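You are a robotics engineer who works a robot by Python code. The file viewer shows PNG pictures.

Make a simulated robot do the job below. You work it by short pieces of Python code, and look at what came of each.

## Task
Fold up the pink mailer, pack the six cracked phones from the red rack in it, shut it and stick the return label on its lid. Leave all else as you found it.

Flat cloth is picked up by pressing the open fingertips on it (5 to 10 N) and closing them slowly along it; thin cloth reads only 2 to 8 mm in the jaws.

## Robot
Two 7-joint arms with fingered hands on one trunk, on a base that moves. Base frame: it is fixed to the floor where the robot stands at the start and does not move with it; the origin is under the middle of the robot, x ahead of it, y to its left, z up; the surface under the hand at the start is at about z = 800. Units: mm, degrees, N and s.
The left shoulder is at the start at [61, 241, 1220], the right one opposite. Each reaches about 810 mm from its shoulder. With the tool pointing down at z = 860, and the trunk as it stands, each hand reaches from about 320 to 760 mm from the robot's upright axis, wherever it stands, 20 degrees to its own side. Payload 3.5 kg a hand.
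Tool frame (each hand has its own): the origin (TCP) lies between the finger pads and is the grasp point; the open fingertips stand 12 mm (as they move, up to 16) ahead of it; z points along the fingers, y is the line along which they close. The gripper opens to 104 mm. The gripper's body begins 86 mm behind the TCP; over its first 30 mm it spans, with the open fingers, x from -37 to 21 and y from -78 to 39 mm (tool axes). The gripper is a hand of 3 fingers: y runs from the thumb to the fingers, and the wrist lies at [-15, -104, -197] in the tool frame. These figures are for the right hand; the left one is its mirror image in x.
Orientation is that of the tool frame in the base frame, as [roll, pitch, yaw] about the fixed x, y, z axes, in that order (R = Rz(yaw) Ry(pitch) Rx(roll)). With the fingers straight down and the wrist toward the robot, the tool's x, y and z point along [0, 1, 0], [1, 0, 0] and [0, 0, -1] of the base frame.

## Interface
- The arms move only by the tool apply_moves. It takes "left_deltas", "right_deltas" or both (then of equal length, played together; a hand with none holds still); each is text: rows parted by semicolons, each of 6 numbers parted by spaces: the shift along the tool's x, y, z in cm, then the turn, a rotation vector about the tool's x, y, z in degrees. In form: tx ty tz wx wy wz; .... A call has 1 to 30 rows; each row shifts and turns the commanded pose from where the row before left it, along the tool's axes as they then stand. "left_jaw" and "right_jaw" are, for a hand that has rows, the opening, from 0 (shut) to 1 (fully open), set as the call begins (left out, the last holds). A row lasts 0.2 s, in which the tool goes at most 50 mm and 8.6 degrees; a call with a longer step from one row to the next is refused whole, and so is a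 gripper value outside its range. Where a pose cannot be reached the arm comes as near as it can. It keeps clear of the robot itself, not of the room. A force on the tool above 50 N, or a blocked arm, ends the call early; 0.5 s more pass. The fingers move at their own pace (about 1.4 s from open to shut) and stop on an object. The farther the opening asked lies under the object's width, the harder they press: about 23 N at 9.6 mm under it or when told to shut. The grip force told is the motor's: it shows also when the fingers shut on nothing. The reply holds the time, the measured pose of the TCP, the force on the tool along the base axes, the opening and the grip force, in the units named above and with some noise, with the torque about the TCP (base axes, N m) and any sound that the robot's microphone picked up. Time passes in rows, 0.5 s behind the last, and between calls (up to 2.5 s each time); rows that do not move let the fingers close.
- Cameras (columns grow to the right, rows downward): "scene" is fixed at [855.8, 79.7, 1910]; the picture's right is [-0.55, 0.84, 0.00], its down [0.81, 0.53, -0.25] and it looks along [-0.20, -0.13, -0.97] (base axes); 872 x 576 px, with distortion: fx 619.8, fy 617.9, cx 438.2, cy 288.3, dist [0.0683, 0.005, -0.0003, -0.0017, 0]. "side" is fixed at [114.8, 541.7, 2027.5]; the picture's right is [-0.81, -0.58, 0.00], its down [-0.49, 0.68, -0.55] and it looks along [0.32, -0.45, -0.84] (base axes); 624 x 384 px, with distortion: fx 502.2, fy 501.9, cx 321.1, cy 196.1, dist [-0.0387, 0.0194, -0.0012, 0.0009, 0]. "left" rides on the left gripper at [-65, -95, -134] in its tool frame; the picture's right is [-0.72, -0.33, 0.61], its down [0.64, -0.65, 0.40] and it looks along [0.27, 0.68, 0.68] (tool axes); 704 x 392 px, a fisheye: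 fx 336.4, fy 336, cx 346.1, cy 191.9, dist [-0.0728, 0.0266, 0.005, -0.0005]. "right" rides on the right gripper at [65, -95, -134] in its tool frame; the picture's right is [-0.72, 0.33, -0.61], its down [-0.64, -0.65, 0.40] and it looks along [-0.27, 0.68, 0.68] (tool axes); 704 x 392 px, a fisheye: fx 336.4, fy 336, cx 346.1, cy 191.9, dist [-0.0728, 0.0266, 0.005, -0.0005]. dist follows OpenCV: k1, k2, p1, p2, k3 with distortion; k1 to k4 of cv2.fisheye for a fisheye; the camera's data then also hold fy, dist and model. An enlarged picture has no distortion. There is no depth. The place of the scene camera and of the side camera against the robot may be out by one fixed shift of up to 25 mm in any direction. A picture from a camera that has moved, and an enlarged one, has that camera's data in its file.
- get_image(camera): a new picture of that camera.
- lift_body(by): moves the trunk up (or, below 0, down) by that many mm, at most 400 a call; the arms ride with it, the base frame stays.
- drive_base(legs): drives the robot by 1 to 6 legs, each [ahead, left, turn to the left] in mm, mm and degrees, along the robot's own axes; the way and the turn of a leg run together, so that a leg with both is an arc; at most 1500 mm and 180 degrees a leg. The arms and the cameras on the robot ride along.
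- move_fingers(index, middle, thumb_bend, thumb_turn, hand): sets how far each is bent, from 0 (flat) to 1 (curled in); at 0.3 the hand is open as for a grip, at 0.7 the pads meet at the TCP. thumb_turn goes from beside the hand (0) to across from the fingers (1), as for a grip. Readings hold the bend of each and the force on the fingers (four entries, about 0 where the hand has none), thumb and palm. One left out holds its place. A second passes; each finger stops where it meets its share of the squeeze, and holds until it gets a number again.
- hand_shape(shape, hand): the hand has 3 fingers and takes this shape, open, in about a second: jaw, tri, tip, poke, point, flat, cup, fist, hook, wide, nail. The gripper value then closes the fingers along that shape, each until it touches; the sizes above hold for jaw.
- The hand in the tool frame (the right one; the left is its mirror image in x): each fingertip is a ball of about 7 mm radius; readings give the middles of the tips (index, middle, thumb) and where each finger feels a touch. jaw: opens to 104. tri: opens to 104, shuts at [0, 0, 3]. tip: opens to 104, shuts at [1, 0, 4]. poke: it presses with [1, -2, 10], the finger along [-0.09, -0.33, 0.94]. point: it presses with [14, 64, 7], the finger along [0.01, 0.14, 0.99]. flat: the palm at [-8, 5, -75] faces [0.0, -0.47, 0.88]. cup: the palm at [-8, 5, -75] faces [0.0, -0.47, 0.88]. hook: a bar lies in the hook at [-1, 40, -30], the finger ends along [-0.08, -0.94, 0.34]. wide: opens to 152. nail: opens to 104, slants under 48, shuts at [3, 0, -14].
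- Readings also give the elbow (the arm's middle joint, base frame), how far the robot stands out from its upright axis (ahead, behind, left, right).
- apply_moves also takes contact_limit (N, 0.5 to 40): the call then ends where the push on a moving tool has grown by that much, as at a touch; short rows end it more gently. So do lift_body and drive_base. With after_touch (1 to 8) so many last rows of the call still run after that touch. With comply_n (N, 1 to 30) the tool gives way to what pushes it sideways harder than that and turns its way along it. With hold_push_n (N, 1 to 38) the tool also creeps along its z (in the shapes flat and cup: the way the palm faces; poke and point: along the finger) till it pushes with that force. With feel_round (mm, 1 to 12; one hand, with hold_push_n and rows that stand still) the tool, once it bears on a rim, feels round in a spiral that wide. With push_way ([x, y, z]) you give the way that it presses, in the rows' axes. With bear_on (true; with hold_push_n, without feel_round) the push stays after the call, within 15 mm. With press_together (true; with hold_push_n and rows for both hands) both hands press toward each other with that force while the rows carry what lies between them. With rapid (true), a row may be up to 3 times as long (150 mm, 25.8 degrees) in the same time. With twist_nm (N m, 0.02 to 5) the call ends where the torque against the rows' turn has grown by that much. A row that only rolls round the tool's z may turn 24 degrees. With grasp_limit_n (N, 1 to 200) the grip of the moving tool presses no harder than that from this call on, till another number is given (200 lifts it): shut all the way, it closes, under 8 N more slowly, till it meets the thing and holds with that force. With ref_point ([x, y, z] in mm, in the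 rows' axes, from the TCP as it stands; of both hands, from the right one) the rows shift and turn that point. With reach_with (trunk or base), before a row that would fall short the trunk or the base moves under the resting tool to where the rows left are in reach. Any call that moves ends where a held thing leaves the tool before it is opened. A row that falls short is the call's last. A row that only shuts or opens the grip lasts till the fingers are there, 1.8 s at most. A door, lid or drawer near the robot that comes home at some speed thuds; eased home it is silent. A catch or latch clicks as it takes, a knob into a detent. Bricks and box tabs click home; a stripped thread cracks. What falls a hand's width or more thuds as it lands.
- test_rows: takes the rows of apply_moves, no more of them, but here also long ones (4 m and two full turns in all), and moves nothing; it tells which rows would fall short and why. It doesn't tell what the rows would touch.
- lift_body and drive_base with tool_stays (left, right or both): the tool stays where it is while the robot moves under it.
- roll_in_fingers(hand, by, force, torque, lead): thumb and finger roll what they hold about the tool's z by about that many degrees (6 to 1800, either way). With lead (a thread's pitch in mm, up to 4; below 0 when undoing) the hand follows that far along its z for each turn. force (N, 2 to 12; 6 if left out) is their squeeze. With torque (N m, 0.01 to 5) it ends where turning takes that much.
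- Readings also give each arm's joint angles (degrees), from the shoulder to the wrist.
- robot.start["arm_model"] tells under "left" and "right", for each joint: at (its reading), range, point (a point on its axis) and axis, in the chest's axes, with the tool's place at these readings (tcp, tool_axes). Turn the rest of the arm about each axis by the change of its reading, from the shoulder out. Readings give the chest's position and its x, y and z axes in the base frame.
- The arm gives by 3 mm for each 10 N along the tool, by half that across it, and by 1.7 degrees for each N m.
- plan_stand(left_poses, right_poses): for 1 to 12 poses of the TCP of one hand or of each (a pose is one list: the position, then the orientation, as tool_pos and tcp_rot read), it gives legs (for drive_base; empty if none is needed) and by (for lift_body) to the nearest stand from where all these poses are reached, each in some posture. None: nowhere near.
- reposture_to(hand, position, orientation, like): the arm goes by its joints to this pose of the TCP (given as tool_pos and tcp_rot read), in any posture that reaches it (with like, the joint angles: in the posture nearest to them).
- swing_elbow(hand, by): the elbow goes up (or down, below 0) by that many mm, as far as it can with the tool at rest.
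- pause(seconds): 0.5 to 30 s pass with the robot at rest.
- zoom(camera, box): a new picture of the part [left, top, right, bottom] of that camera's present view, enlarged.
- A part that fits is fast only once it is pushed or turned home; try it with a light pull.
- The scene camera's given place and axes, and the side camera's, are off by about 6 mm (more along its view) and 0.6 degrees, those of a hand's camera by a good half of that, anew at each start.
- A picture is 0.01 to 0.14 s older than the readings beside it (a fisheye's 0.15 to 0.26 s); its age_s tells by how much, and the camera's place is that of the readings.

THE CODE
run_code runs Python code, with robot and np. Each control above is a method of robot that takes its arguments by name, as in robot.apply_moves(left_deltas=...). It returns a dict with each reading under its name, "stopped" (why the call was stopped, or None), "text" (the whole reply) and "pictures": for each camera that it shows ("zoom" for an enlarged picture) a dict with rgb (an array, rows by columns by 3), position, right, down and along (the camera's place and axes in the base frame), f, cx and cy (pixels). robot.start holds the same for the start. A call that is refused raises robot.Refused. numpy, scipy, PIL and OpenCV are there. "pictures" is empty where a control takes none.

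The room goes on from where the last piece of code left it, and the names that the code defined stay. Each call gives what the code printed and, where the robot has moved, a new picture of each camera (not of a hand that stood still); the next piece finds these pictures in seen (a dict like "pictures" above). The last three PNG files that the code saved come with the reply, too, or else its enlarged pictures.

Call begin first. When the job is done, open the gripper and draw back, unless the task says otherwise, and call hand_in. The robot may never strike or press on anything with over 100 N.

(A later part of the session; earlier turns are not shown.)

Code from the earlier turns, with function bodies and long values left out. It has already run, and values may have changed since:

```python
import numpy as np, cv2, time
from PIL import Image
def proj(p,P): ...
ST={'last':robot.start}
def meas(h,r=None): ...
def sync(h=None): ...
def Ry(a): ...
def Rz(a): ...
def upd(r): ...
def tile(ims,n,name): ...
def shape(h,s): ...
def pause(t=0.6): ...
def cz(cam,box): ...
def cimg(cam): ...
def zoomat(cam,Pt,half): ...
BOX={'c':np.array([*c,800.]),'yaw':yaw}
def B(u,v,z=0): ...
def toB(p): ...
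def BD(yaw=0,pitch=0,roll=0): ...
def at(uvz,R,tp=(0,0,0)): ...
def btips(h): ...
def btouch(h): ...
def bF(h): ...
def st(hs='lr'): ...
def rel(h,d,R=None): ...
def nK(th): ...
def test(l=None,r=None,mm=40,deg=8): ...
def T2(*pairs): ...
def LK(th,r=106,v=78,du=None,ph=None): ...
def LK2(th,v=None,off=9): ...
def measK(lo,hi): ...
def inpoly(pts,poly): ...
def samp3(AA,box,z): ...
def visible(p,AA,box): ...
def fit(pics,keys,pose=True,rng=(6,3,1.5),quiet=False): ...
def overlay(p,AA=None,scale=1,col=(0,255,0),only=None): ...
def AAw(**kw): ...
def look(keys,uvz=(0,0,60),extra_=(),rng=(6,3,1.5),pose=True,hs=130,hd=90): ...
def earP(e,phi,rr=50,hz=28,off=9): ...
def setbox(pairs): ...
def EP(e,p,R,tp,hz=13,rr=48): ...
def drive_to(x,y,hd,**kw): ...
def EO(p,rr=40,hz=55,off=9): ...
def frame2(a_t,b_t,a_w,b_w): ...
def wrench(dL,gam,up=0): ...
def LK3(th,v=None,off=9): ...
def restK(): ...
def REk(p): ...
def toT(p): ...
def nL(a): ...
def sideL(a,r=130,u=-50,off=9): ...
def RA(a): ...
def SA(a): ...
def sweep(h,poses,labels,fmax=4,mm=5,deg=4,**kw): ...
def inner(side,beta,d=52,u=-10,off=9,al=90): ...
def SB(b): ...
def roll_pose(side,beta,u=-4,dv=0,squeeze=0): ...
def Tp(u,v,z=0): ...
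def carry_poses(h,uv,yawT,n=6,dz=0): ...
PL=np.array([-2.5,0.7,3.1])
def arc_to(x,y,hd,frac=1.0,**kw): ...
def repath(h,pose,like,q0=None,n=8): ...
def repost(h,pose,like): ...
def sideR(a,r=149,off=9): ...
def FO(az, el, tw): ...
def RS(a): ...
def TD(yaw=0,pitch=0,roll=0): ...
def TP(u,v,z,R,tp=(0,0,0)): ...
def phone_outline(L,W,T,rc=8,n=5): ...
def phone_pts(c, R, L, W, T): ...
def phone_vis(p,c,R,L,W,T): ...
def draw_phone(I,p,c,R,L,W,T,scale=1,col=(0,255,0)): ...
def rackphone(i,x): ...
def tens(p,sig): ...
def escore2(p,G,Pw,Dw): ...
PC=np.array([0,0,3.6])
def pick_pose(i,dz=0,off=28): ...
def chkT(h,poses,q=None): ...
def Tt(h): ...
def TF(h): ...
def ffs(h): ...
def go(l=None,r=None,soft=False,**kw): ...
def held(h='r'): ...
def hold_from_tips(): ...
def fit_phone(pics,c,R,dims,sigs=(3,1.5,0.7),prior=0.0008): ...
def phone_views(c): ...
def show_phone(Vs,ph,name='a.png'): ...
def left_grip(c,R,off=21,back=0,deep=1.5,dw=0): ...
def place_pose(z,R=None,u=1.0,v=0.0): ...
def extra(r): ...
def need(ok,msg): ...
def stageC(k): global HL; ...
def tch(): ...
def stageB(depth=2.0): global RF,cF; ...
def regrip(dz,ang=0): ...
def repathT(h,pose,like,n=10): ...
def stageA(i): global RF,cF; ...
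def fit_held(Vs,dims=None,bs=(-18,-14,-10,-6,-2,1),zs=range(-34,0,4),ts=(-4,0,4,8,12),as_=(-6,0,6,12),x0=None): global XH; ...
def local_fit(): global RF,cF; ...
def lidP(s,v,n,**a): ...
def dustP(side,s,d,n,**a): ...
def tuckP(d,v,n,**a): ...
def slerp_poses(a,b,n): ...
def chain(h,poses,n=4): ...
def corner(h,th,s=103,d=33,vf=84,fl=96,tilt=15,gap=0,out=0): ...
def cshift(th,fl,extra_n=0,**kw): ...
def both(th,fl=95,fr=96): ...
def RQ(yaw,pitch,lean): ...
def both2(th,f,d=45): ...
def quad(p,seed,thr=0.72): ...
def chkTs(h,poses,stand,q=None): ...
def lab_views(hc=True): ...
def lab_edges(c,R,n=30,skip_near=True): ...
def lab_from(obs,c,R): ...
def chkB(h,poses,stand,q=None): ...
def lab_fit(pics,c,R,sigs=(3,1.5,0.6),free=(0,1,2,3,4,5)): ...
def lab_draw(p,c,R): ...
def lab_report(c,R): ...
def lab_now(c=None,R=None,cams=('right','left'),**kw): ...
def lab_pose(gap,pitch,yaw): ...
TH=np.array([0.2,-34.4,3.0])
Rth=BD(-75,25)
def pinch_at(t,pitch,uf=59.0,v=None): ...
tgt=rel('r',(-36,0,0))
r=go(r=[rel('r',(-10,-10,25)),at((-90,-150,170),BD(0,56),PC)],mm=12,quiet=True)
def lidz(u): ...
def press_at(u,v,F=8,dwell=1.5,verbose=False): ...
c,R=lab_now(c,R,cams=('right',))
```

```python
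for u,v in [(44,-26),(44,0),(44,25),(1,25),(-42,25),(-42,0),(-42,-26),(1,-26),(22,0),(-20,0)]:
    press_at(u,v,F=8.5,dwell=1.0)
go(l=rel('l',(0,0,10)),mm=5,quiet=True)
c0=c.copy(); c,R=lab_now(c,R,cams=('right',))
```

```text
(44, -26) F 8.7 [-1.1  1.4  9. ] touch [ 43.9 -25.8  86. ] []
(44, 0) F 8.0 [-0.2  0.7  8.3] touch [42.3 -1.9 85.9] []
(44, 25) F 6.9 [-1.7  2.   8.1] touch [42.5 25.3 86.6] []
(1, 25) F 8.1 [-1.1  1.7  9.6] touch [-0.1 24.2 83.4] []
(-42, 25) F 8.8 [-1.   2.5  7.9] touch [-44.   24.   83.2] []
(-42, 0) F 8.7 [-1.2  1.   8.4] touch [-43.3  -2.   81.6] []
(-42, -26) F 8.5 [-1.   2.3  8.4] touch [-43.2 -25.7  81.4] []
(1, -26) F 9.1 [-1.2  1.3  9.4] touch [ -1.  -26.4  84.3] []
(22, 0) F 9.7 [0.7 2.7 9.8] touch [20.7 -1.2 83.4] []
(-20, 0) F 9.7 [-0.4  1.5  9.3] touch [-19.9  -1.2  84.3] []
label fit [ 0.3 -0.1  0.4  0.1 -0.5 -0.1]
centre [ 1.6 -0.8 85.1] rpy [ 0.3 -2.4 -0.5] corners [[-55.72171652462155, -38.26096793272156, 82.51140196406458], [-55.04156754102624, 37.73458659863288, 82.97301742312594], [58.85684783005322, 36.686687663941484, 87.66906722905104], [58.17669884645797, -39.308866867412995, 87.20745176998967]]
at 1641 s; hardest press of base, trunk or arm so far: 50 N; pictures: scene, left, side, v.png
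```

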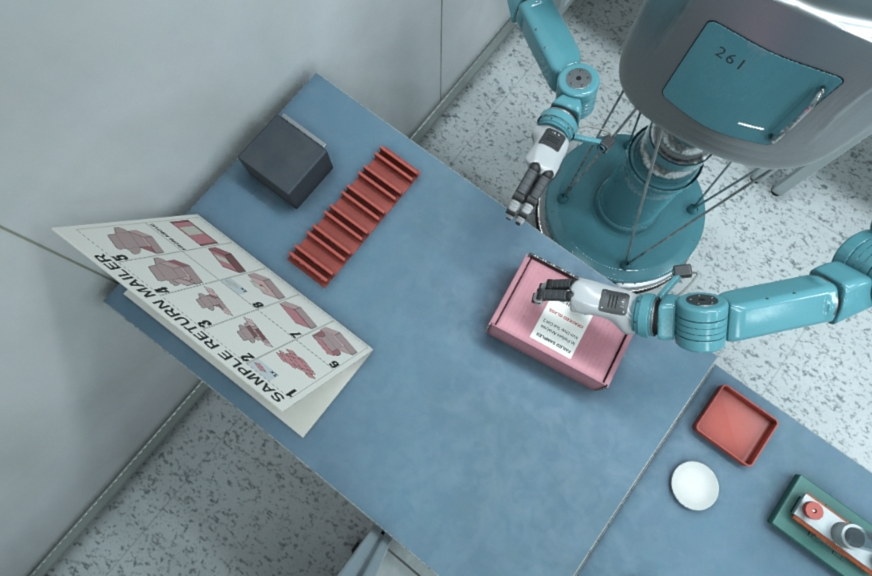

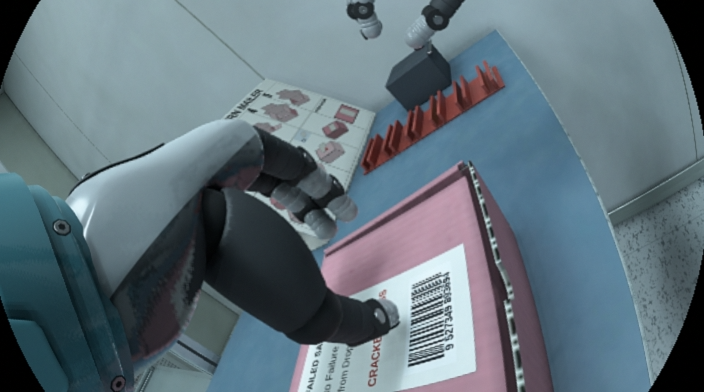

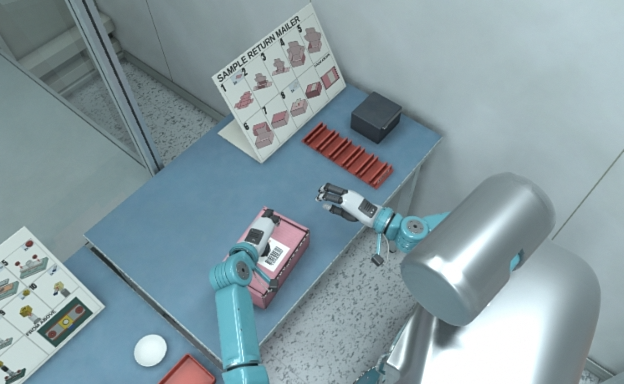

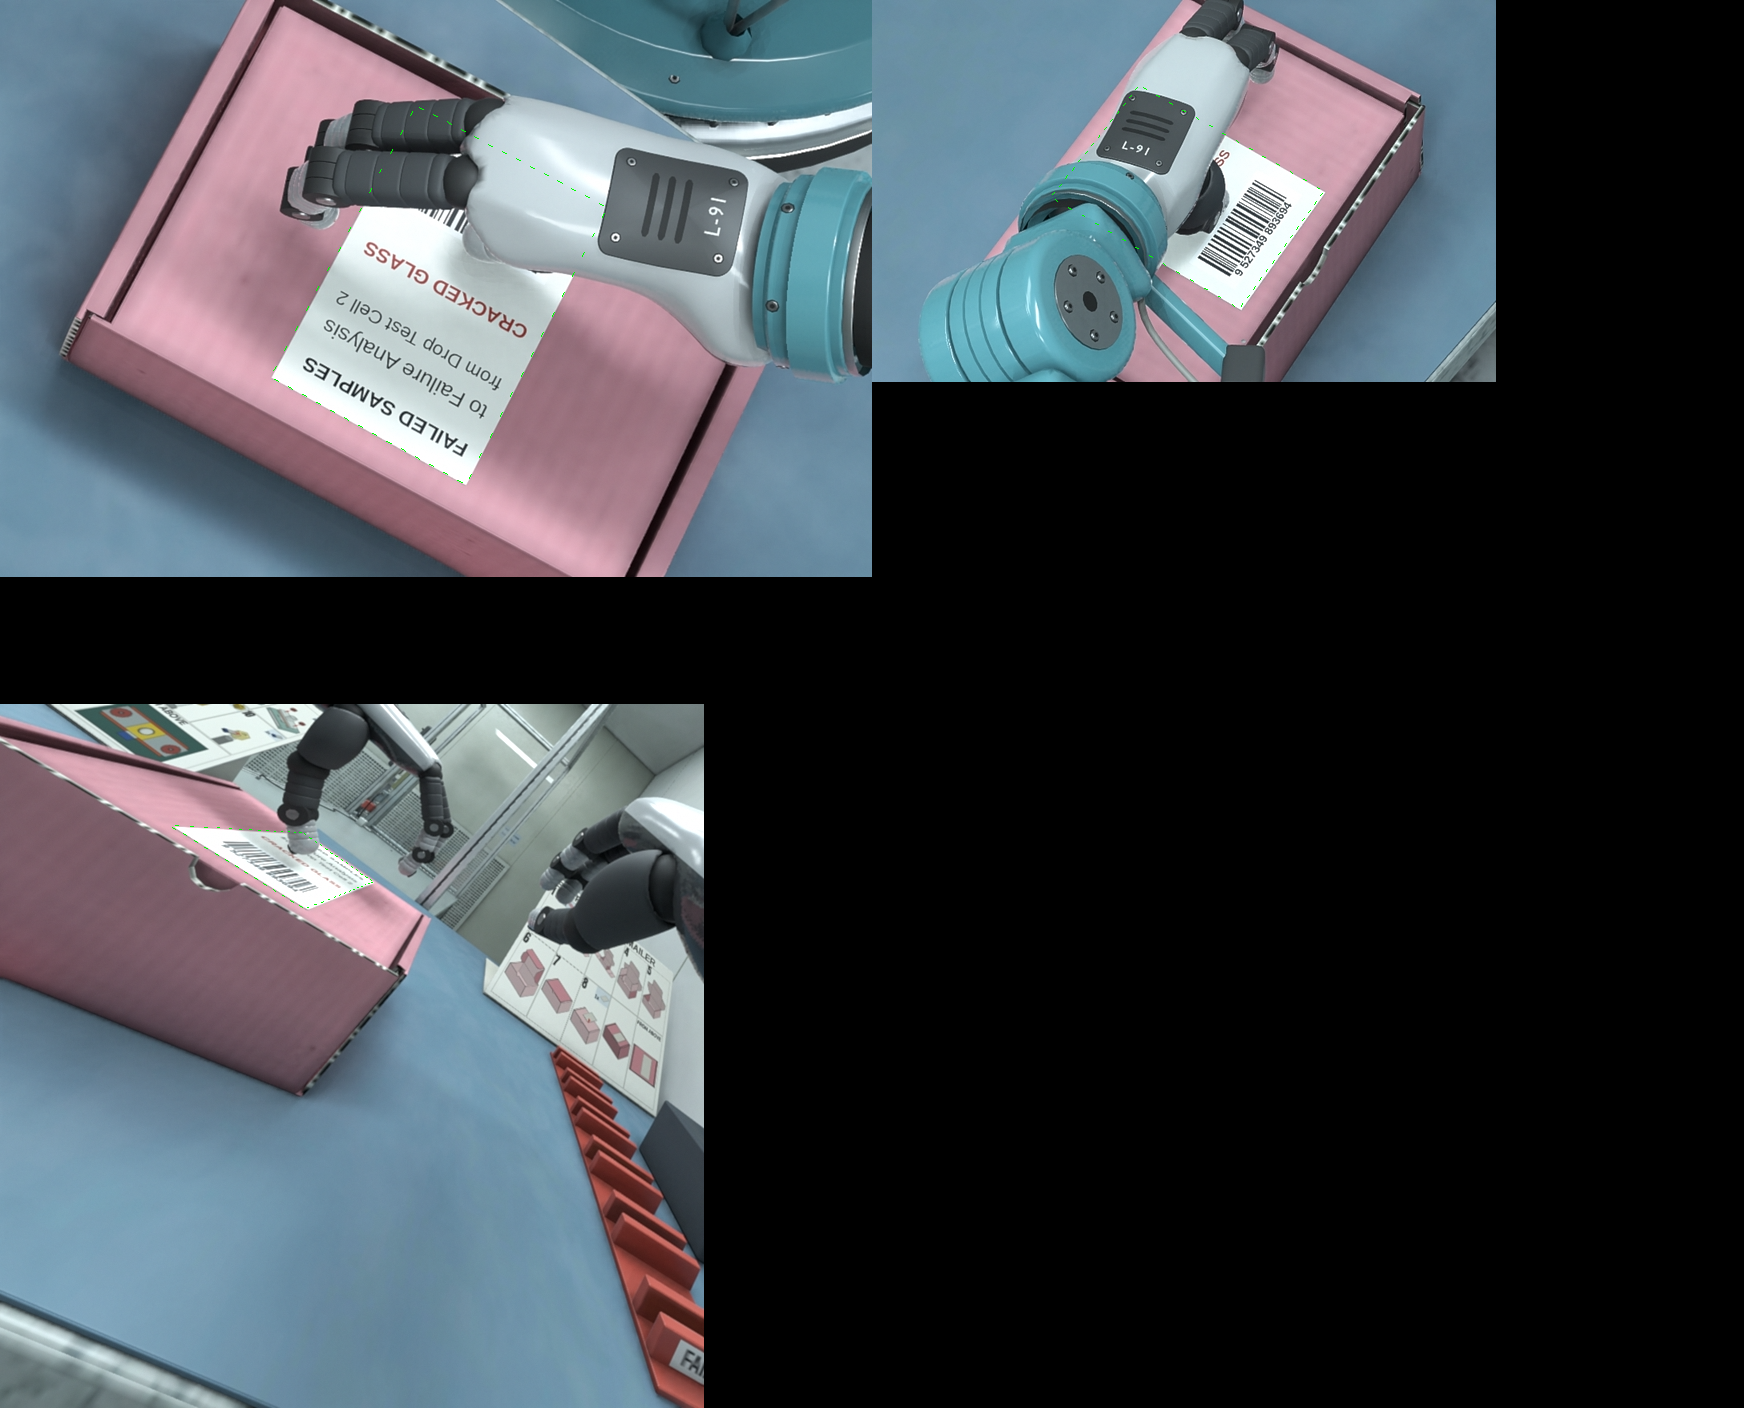

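```python
box_=[480,235,660,400]
go(l=at((-20,0,130),Rth,TH),mm=8,quiet=True); a0=cz('scene',box_)
go(l=[at((1,-7,100),Rth,TH),at((1,-7,94),Rth,TH)],mm=4,quiet=True)
go(l=at((1,-7,92.3),Rth,TH),mm=1,quiet=True); print(ST['last']['left_finger forces'],btouch('l'))
for v in (-3,1,5,9):
    r=go(l=at((1,v,92.3),Rth,TH),mm=1.5,quiet=True); pause(0.6); print(v,ST['last']['left_finger forces'][4],bF('l'),btouch('l'))
go(l=[at((1,9,100),Rth,TH),at((-20,0,130),Rth,TH)],mm=5,quiet=True); a1=cz('scene',box_)
g0,g1=[cv2.cvtColor(a['rgb'],cv2.COLOR_RGB2GRAY).astype(np.float32) for a in (a0,a1)]
for name,P,hw in [('label text',B(44,0,85),40),('box corner',B(70,100,85),30)]:
    uv=proj(a0,[P])[0].astype(int); sl=(slice(uv[1]-hw,uv[1]+hw),slice(uv[0]-hw,uv[0]+hw))
    print(name,'shift px',cv2.phaseCorrelate(g0[sl].copy(),g1[sl].copy(),cv2.createHanningWindow((2*hw,2*hw),cv2.CV_32F)),'px/mm',round(a0['f']/np.linalg.norm(P-a0['position']),2))
tile([Image.fromarray(a0['rgb']),Image.fromarray(a1['rgb'])],2,'v.png')
```

```text
[0.0, 0.1, 0.1, 0.1, 1.6, 0.0] [None, None, array([-1.4, -8.7, 83.8])]
-3 2.0 [ 0.3 -1.1  2.1] [None, None, array([-3.1, -5.5, 84.4])]
1 2.5 [-0.2 -0.8  2.7] [None, None, array([-2.3, -0.4, 86.2])]
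5 3.6 [-0.6 -0.3  3.3] [None, None, array([-2.7,  3.9, 83.8])]
9 2.9 [ 0.  -0.9  3.1] [None, None, array([-2.6,  7.4, 83.9])]
label text shift px ((0.025836737919505026, 0.03484459928629491), 0.9703723642230034) px/mm 2.05
box corner shift px ((0.06252053525913581, -0.006938042730254779), 0.96907563606898) px/mm 2.03
at 1654 s; hardest press of base, trunk or arm so far: 50 N; pictures: scene, left, side, v.png
```

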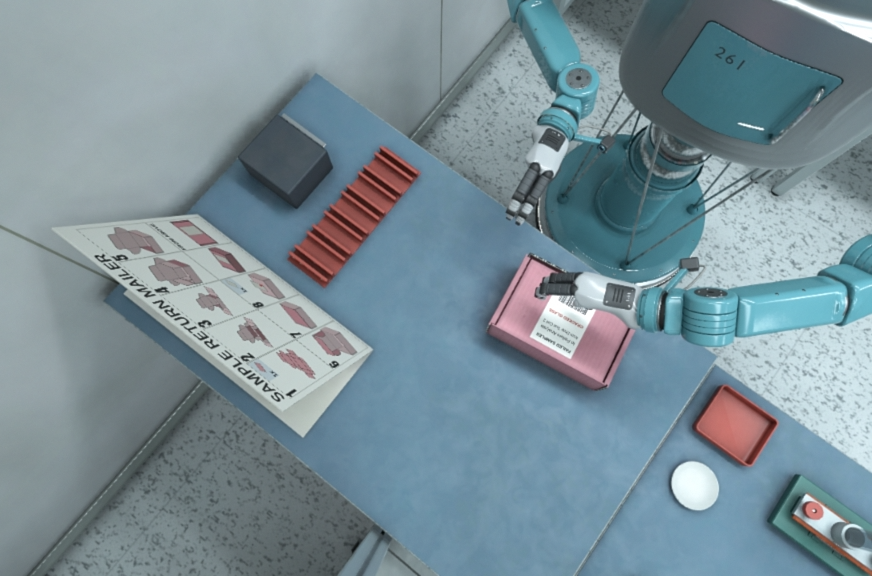

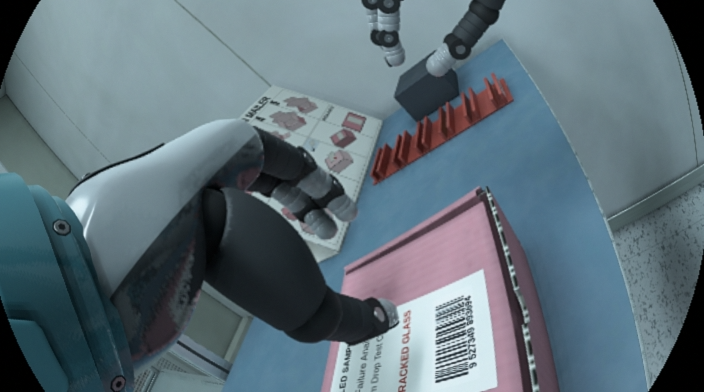

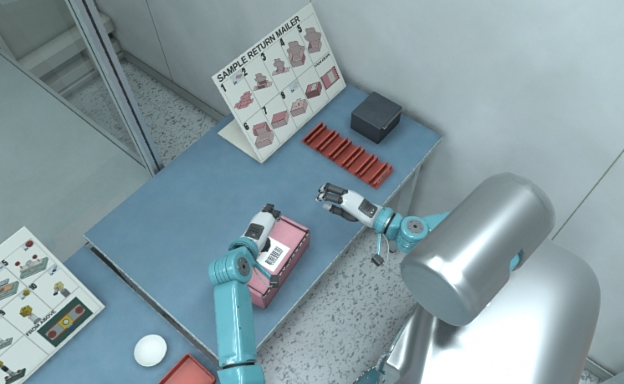

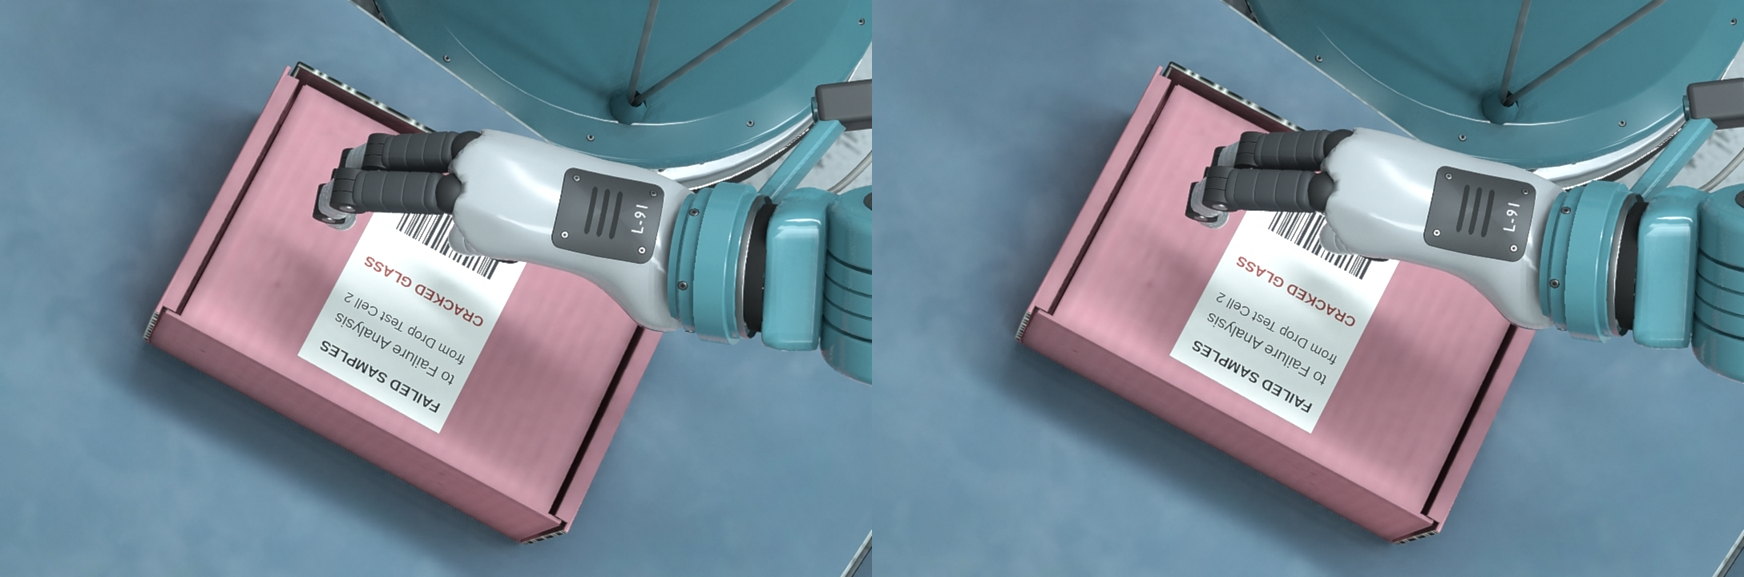

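```python
go(l=at((-20,0,150),Rth,TH),mm=8,quiet=True); shape('l','poke'); sync('l')
Rp=BD(-60,-5)
need(test(l=[at((-20,0,135),Rp,PL),at((1,-8,92),Rp,PL)]),'reach')
r=go(l=at((-20,0,135),Rp,PL),mm=10,deg=5,quiet=True); print(r['left_joint angles']); a0=cz('scene',box_)
go(l=[at((1,-8,102),Rp,PL),at((1,-8,94),Rp,PL)],mm=4,quiet=True)
z=94
for i in range(8):
    z-=1; r=go(l=at((1,-8,z),Rp,PL),mm=1,quiet=True)
    if r['left_finger forces'][0]>2.3: break
print(z,r['left_finger forces'],btouch('l'))
for v in (-4,0,4,8,12):
    r=go(l=at((1,v,z),Rp,PL),mm=1.5,quiet=True); f1=bF('l'); pause(0.6); print(v,ST['last']['left_finger forces'][0],f1,bF('l'),btouch('l')[0] if btouch('l') else None)
go(l=[at((1,12,101),Rp,PL),at((-20,0,135),Rp,PL)],mm=5,quiet=True); a1=cz('scene',box_)
g0,g1=[cv2.cvtColor(a['rgb'],cv2.COLOR_RGB2GRAY).astype(np.float32) for a in (a0,a1)]
for name,P,hw in [('label text',B(44,0,85),40),('box corner',B(70,100,85),30)]:
    uv=proj(a0,[P])[0].astype(int); sl=(slice(uv[1]-hw,uv[1]+hw),slice(uv[0]-hw,uv[0]+hw))
    print(name,'shift px',cv2.phaseCorrelate(g0[sl].copy(),g1[sl].copy(),cv2.createHanningWindow((2*hw,2*hw),cv2.CV_32F)))
tile([Image.fromarray(a0['rgb']),Image.fromarray(a1['rgb'])],2,'v.png')
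```

```text
['every row is in reach']
[71.2, 9.3, -66.9, 79.1, 59.9, -69.8, 2.4]
90 [4.1, 0.0, 0.0, 0.1, 0.0, 0.0] [array([  0.2, -11. ,  83.1]), None, None]
-4 5.4 [-1.2 -0.7  6.1] [-0.7 -1.9  5.4] [ -0.3 -10.5  85.2]
0 2.7 [ 0.7 -1.   2.4] [ 0.  -0.4  3.1] [-1.7 -1.9 82.7]
4 3.9 [-1.3  0.9  2.3] [-1.2  1.3  3.9] [-1.4  1.7 85.4]
8 4.8 [-0.7 -1.2  5.3] [-1.  -1.7  4.8] [-1.1  2.5 83.2]
12 5.0 [-1.2 -1.4  6. ] [-0.7 -1.3  4.3] [ 0.   7.6 85.3]
label text shift px ((0.002261170340005947, 0.01030100960325342), 0.9831486373394728)
box corner shift px ((-0.027213990377003228, 0.08849320141709072), 0.9840281920962863)
at 1674 s; hardest press of base, trunk or arm so far: 50 N; pictures: scene, left, side, v.png
```

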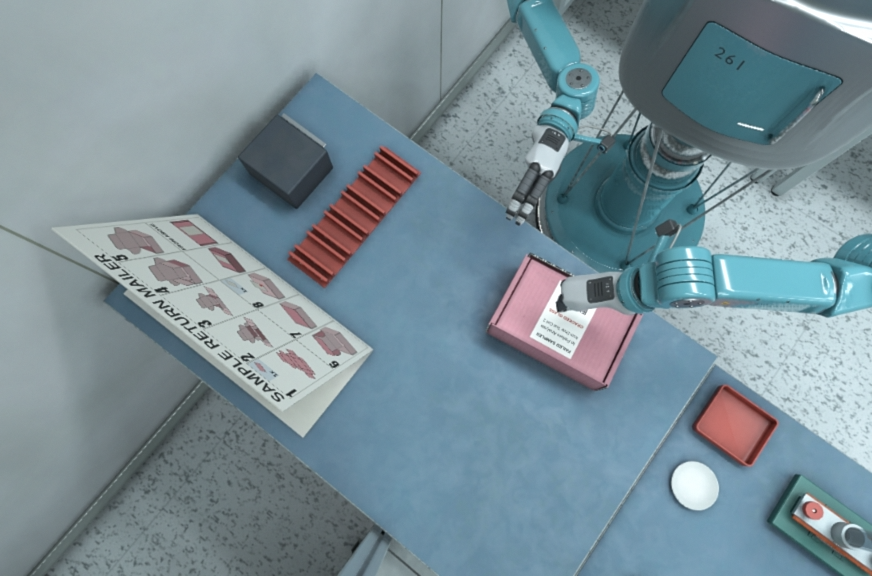

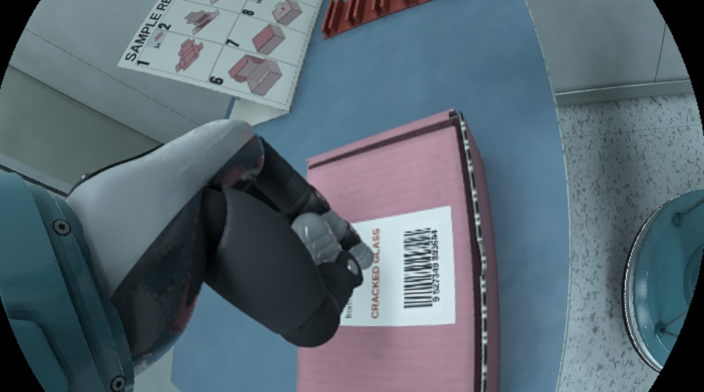

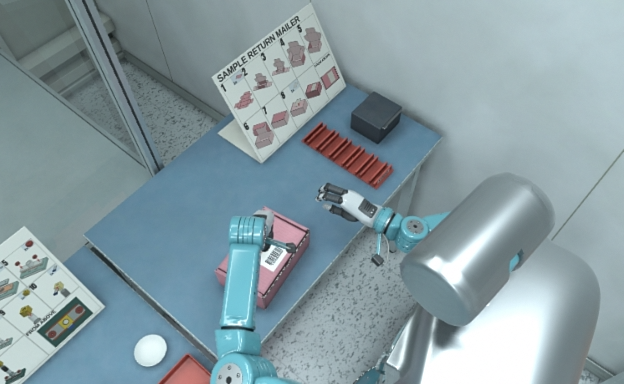

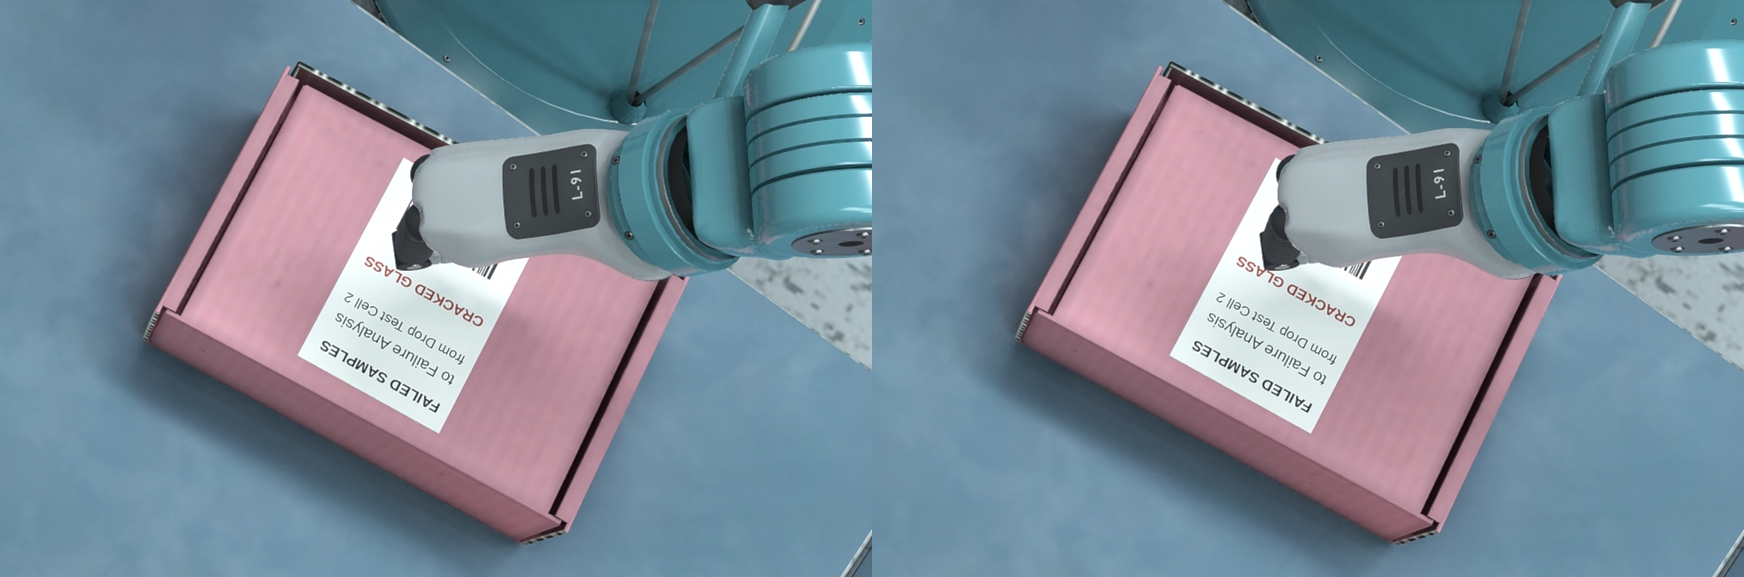

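```python
go(l=[at((1,0,102),Rp,PL),at((1,0,92),Rp,PL)],mm=4,quiet=True)
z=92
for i in range(10):
    z-=1.3; r=go(l=at((1,0,z),Rp,PL),mm=1.3,quiet=True)
    if bF('l')[2]>12.5: break
pause(2); print(round(z,1),ST['last']['left_finger forces'],bF('l'),btips('l')[0],extra(ST['last']))
go(l=[at((1,0,96),Rp,PL),at((0,10,140),Rp,PL)],mm=3,quiet=True)
ps=at((-20,170,200),BD(-35,20),PC); need(test(l=ps),'reach')
r=go(l=ps,mm=20,quiet=True); print(r['left_joint angles'],toB(r['left_elbow']))
r=go(r=at((-70,-220,190),BD(0,56),PC),mm=20,quiet=True); print(r['right_joint angles'],toT(r['right_elbow']))
shape('l','jaw'); shape('r','jaw'); sync(); st()
Vb=[zoomat('scene',B(0,0,60),85),zoomat('side',B(0,0,50),52),zoomat('left',B(0,0,50),110),zoomat('right',B(0,0,50),110)]
tile([Image.fromarray(v['rgb']) for v in Vb],2,'v.png')
```

```text
82.9 [16.8, 0.1, 0.0, 0.0, 0.1, 0.0] [-1.3  3.1 16.5] [-0.2  0.6 92.1] []
['every row is in reach']
[53.2, 46.4, -50.7, 120.8, 40.9, -57.0, 30.1] [-301.3  500.1  282.2]
[-7.7, 52.9, -21.0, 133.3, 127.1, 44.1, -89.5] [-507.  -467.1  230.6]
l tcp [-22.  170.4 204.7] tips [[17.1, 134.8, 218.9], [30.9, 146.2, 220.7], [-67.0, 202.1, 183.3]] F [-0.7  0.4  0. ] ff [0.0, 0.1, 0.0, 0.0, 0.0, 0.0] touch None
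r tcp [ -72.1 -220.5  191.7] tips [[-41.7, -214.9, 227.1], [-43.1, -231.3, 226.9], [-90.7, -219.5, 159.0]] F [ 0.1 -0.3 -0.6] ff [0.0, 0.0, 0.0, 0.1, 0.0, 0.0] touch None
at 1694 s; hardest press of base, trunk or arm so far: 50 N; pictures: scene, right, left, side, v.png
```

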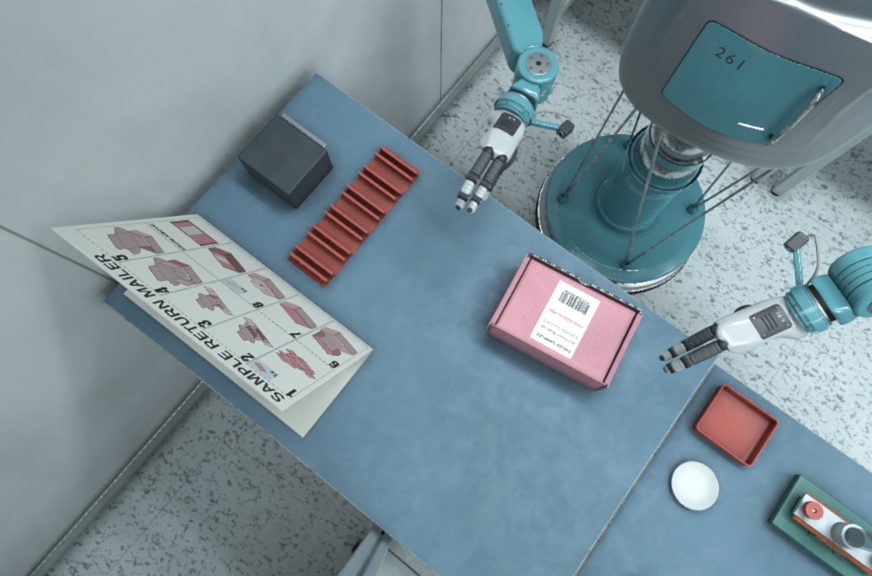

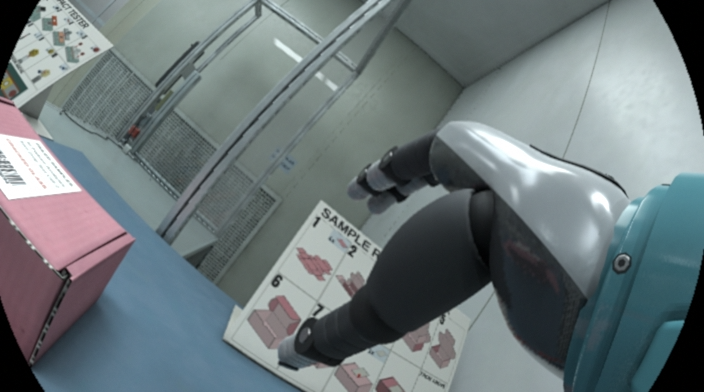

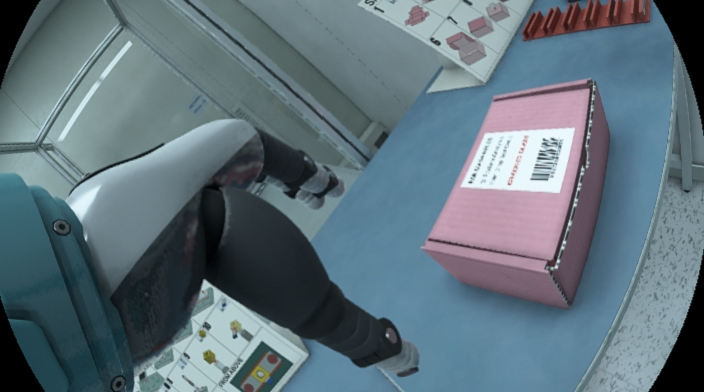

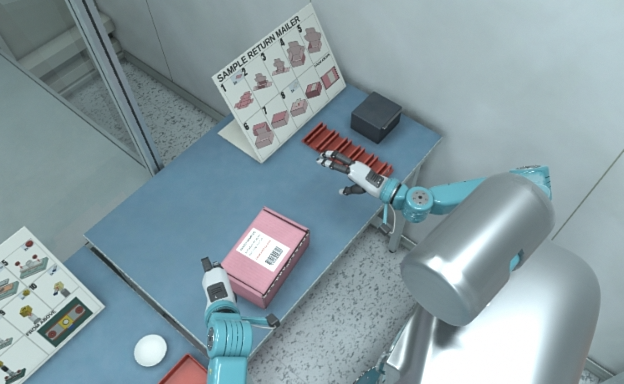

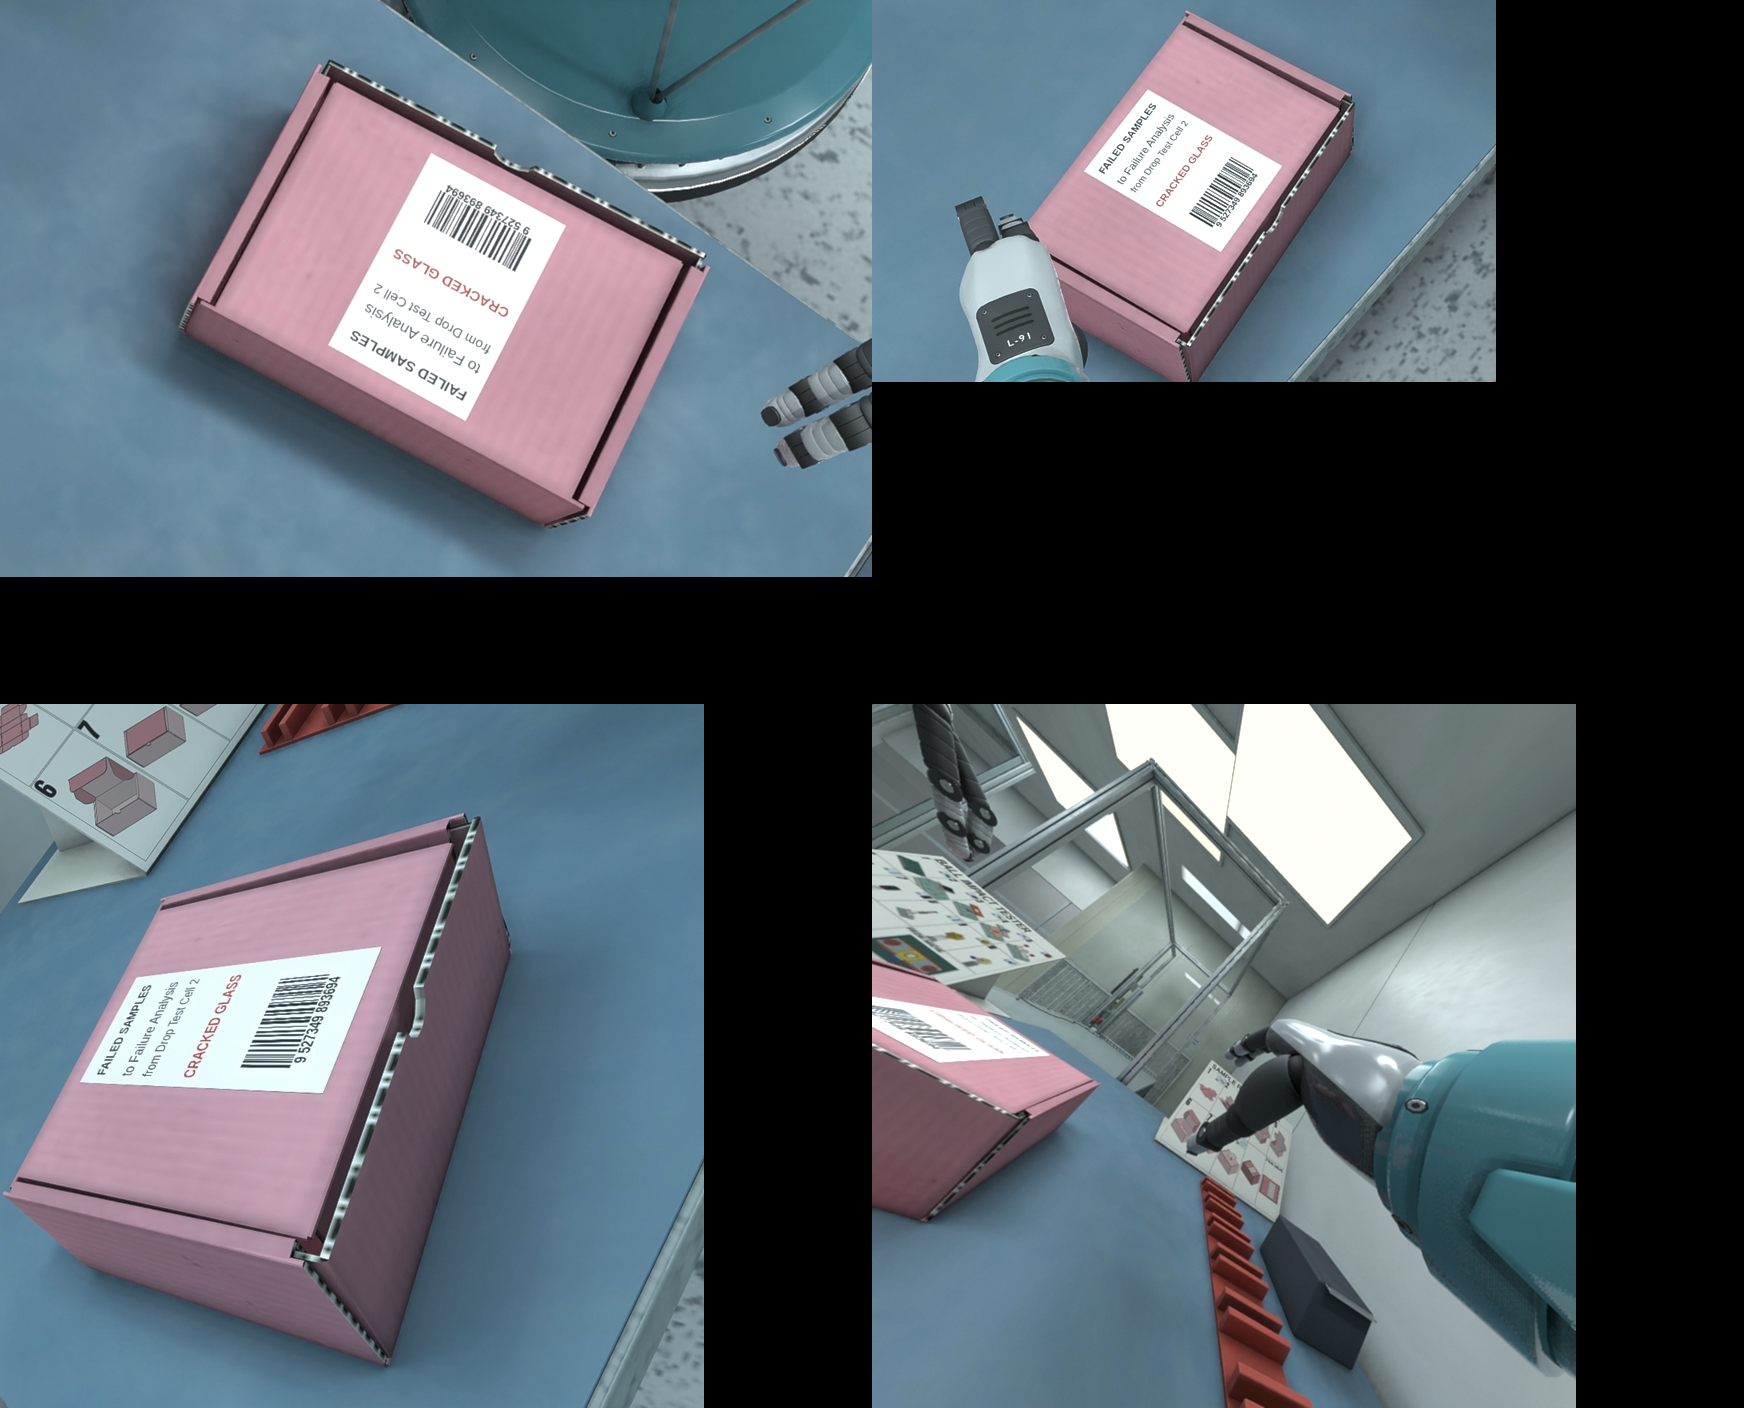

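```python
b0=cz('scene',box_)
r=upd(robot.lift_body(by=120)); sync(); print(r['stopped'],r['left_gripper_width'],r['right_gripper_width'],toB(meas('l')[0]),toB(meas('r')[0]))
pause(25)
b1=cz('scene',box_)
g0,g1=[cv2.cvtColor(a['rgb'],cv2.COLOR_RGB2GRAY).astype(np.float32) for a in (b0,b1)]
for name,P,hw in [('label barcode',B(-38,0,83),40),('label text',B(44,0,85),40),('lid front corner',B(-65,-95,83),25),('box corner',B(70,100,85),30)]:
    uv=proj(b0,[P])[0].astype(int); sl=(slice(uv[1]-hw,uv[1]+hw),slice(uv[0]-hw,uv[0]+hw))
    print(name,np.round(cv2.phaseCorrelate(g0[sl].copy(),g1[sl].copy(),cv2.createHanningWindow((2*hw,2*hw),cv2.CV_32F))[0],2))
S0=robot.start['pictures']; n1=cimg('scene'); n2=cimg('side')
g0,g1=[cv2.cvtColor(a['rgb'],cv2.COLOR_RGB2GRAY).astype(np.float32) for a in (S0['scene'],n1)]
for name,uv,hw in [('dispenser',(296,190),18),('card',(260,350),40),('dish',(695,485),32),('red tray',(736,425),40),('tester',(826,520),40)]:
    sl=(slice(uv[1]-hw,uv[1]+hw),slice(uv[0]-hw,uv[0]+hw)); s,q=cv2.phaseCorrelate(g0[sl].copy(),g1[sl].copy(),cv2.createHanningWindow((2*hw,2*hw),cv2.CV_32F)); print(name,np.round(s,2),round(q,2))
tile([Image.fromarray(p['rgb']) for p in (S0['scene'],n1,S0['side'],n2)],2,'v.png'); print(ST['last']['text'][-200:])
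```

```text
None 102.5 98.7 [-20.5 170.8 322.9] [ -72.6 -220.3  310.3]
label barcode [-0.  0.]
label text [0. 0.]
lid front corner [ 0. -0.]
box corner [0. 0.]
dispenser [-0.2  0.2] 0.88
card [ 0. -0.] 0.97
dish [0.  0.1] 0.93
red tray [ 0.1 -0.1] 1.02
tester [ 0. -0.] 0.97
0, 566.0]
chest position: [22.3, 168.5, 1343.1]
chest axes: [[0.9964, 0.072, -0.0445], [-0.0721, 0.9974, 0.0], [0.0444, 0.0032, 0.999]]
hardest press of base, trunk or arm so far: 50 N
stops so far: 3
at 1721 s; hardest press of base, trunk or arm so far: 50 N; pictures: scene, right, left, side, v.png
```

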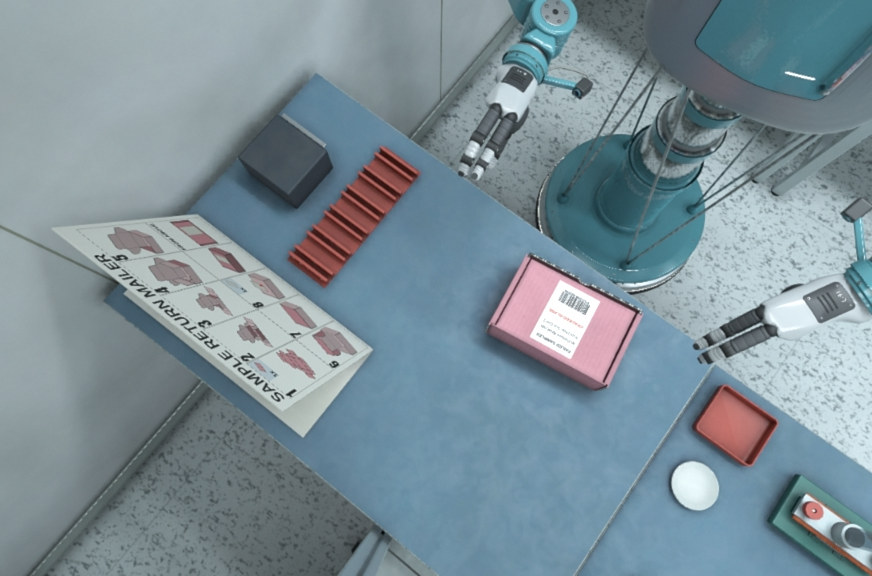

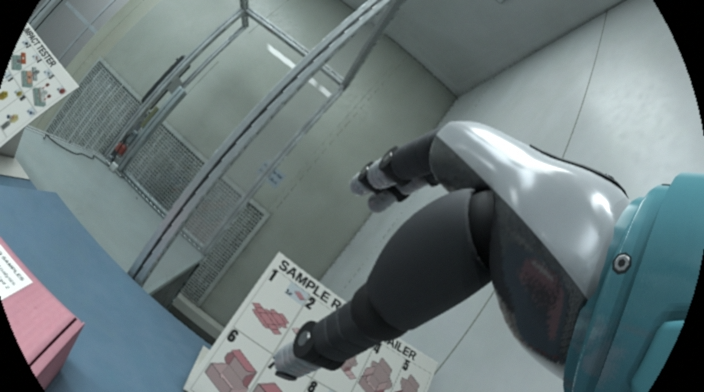

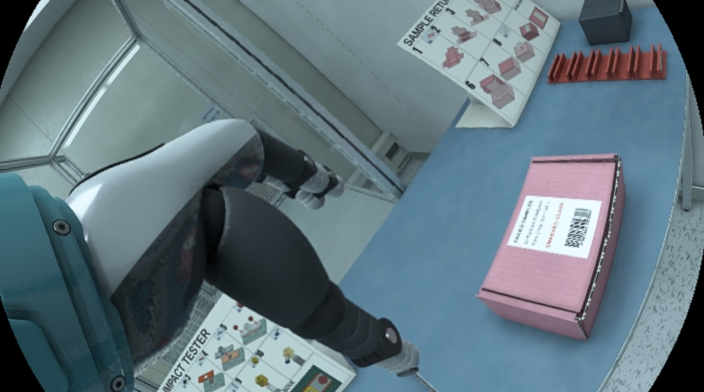

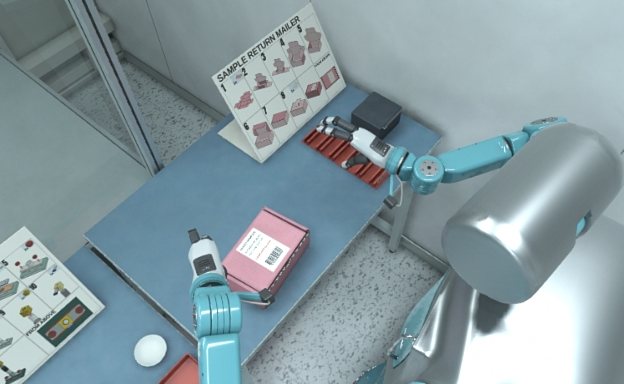

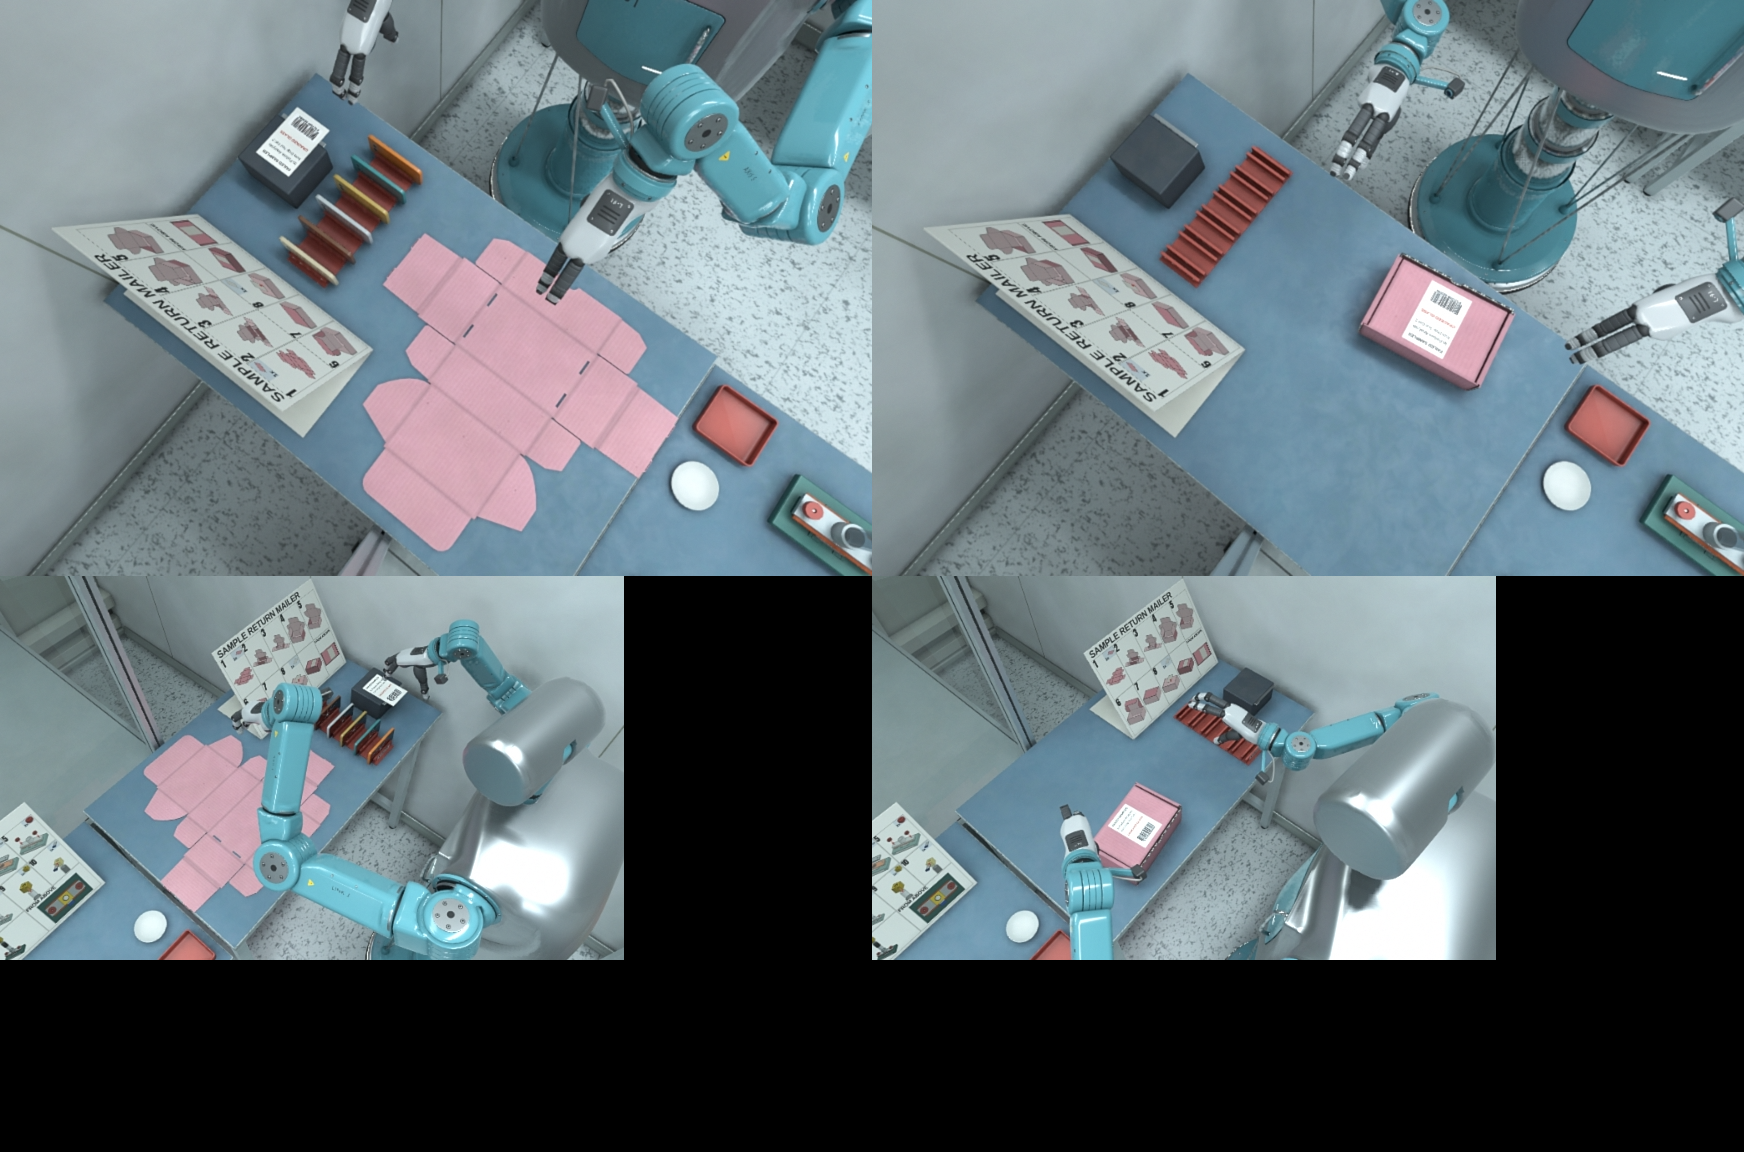

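Request:
hand_in()

```text
Handed in.
```

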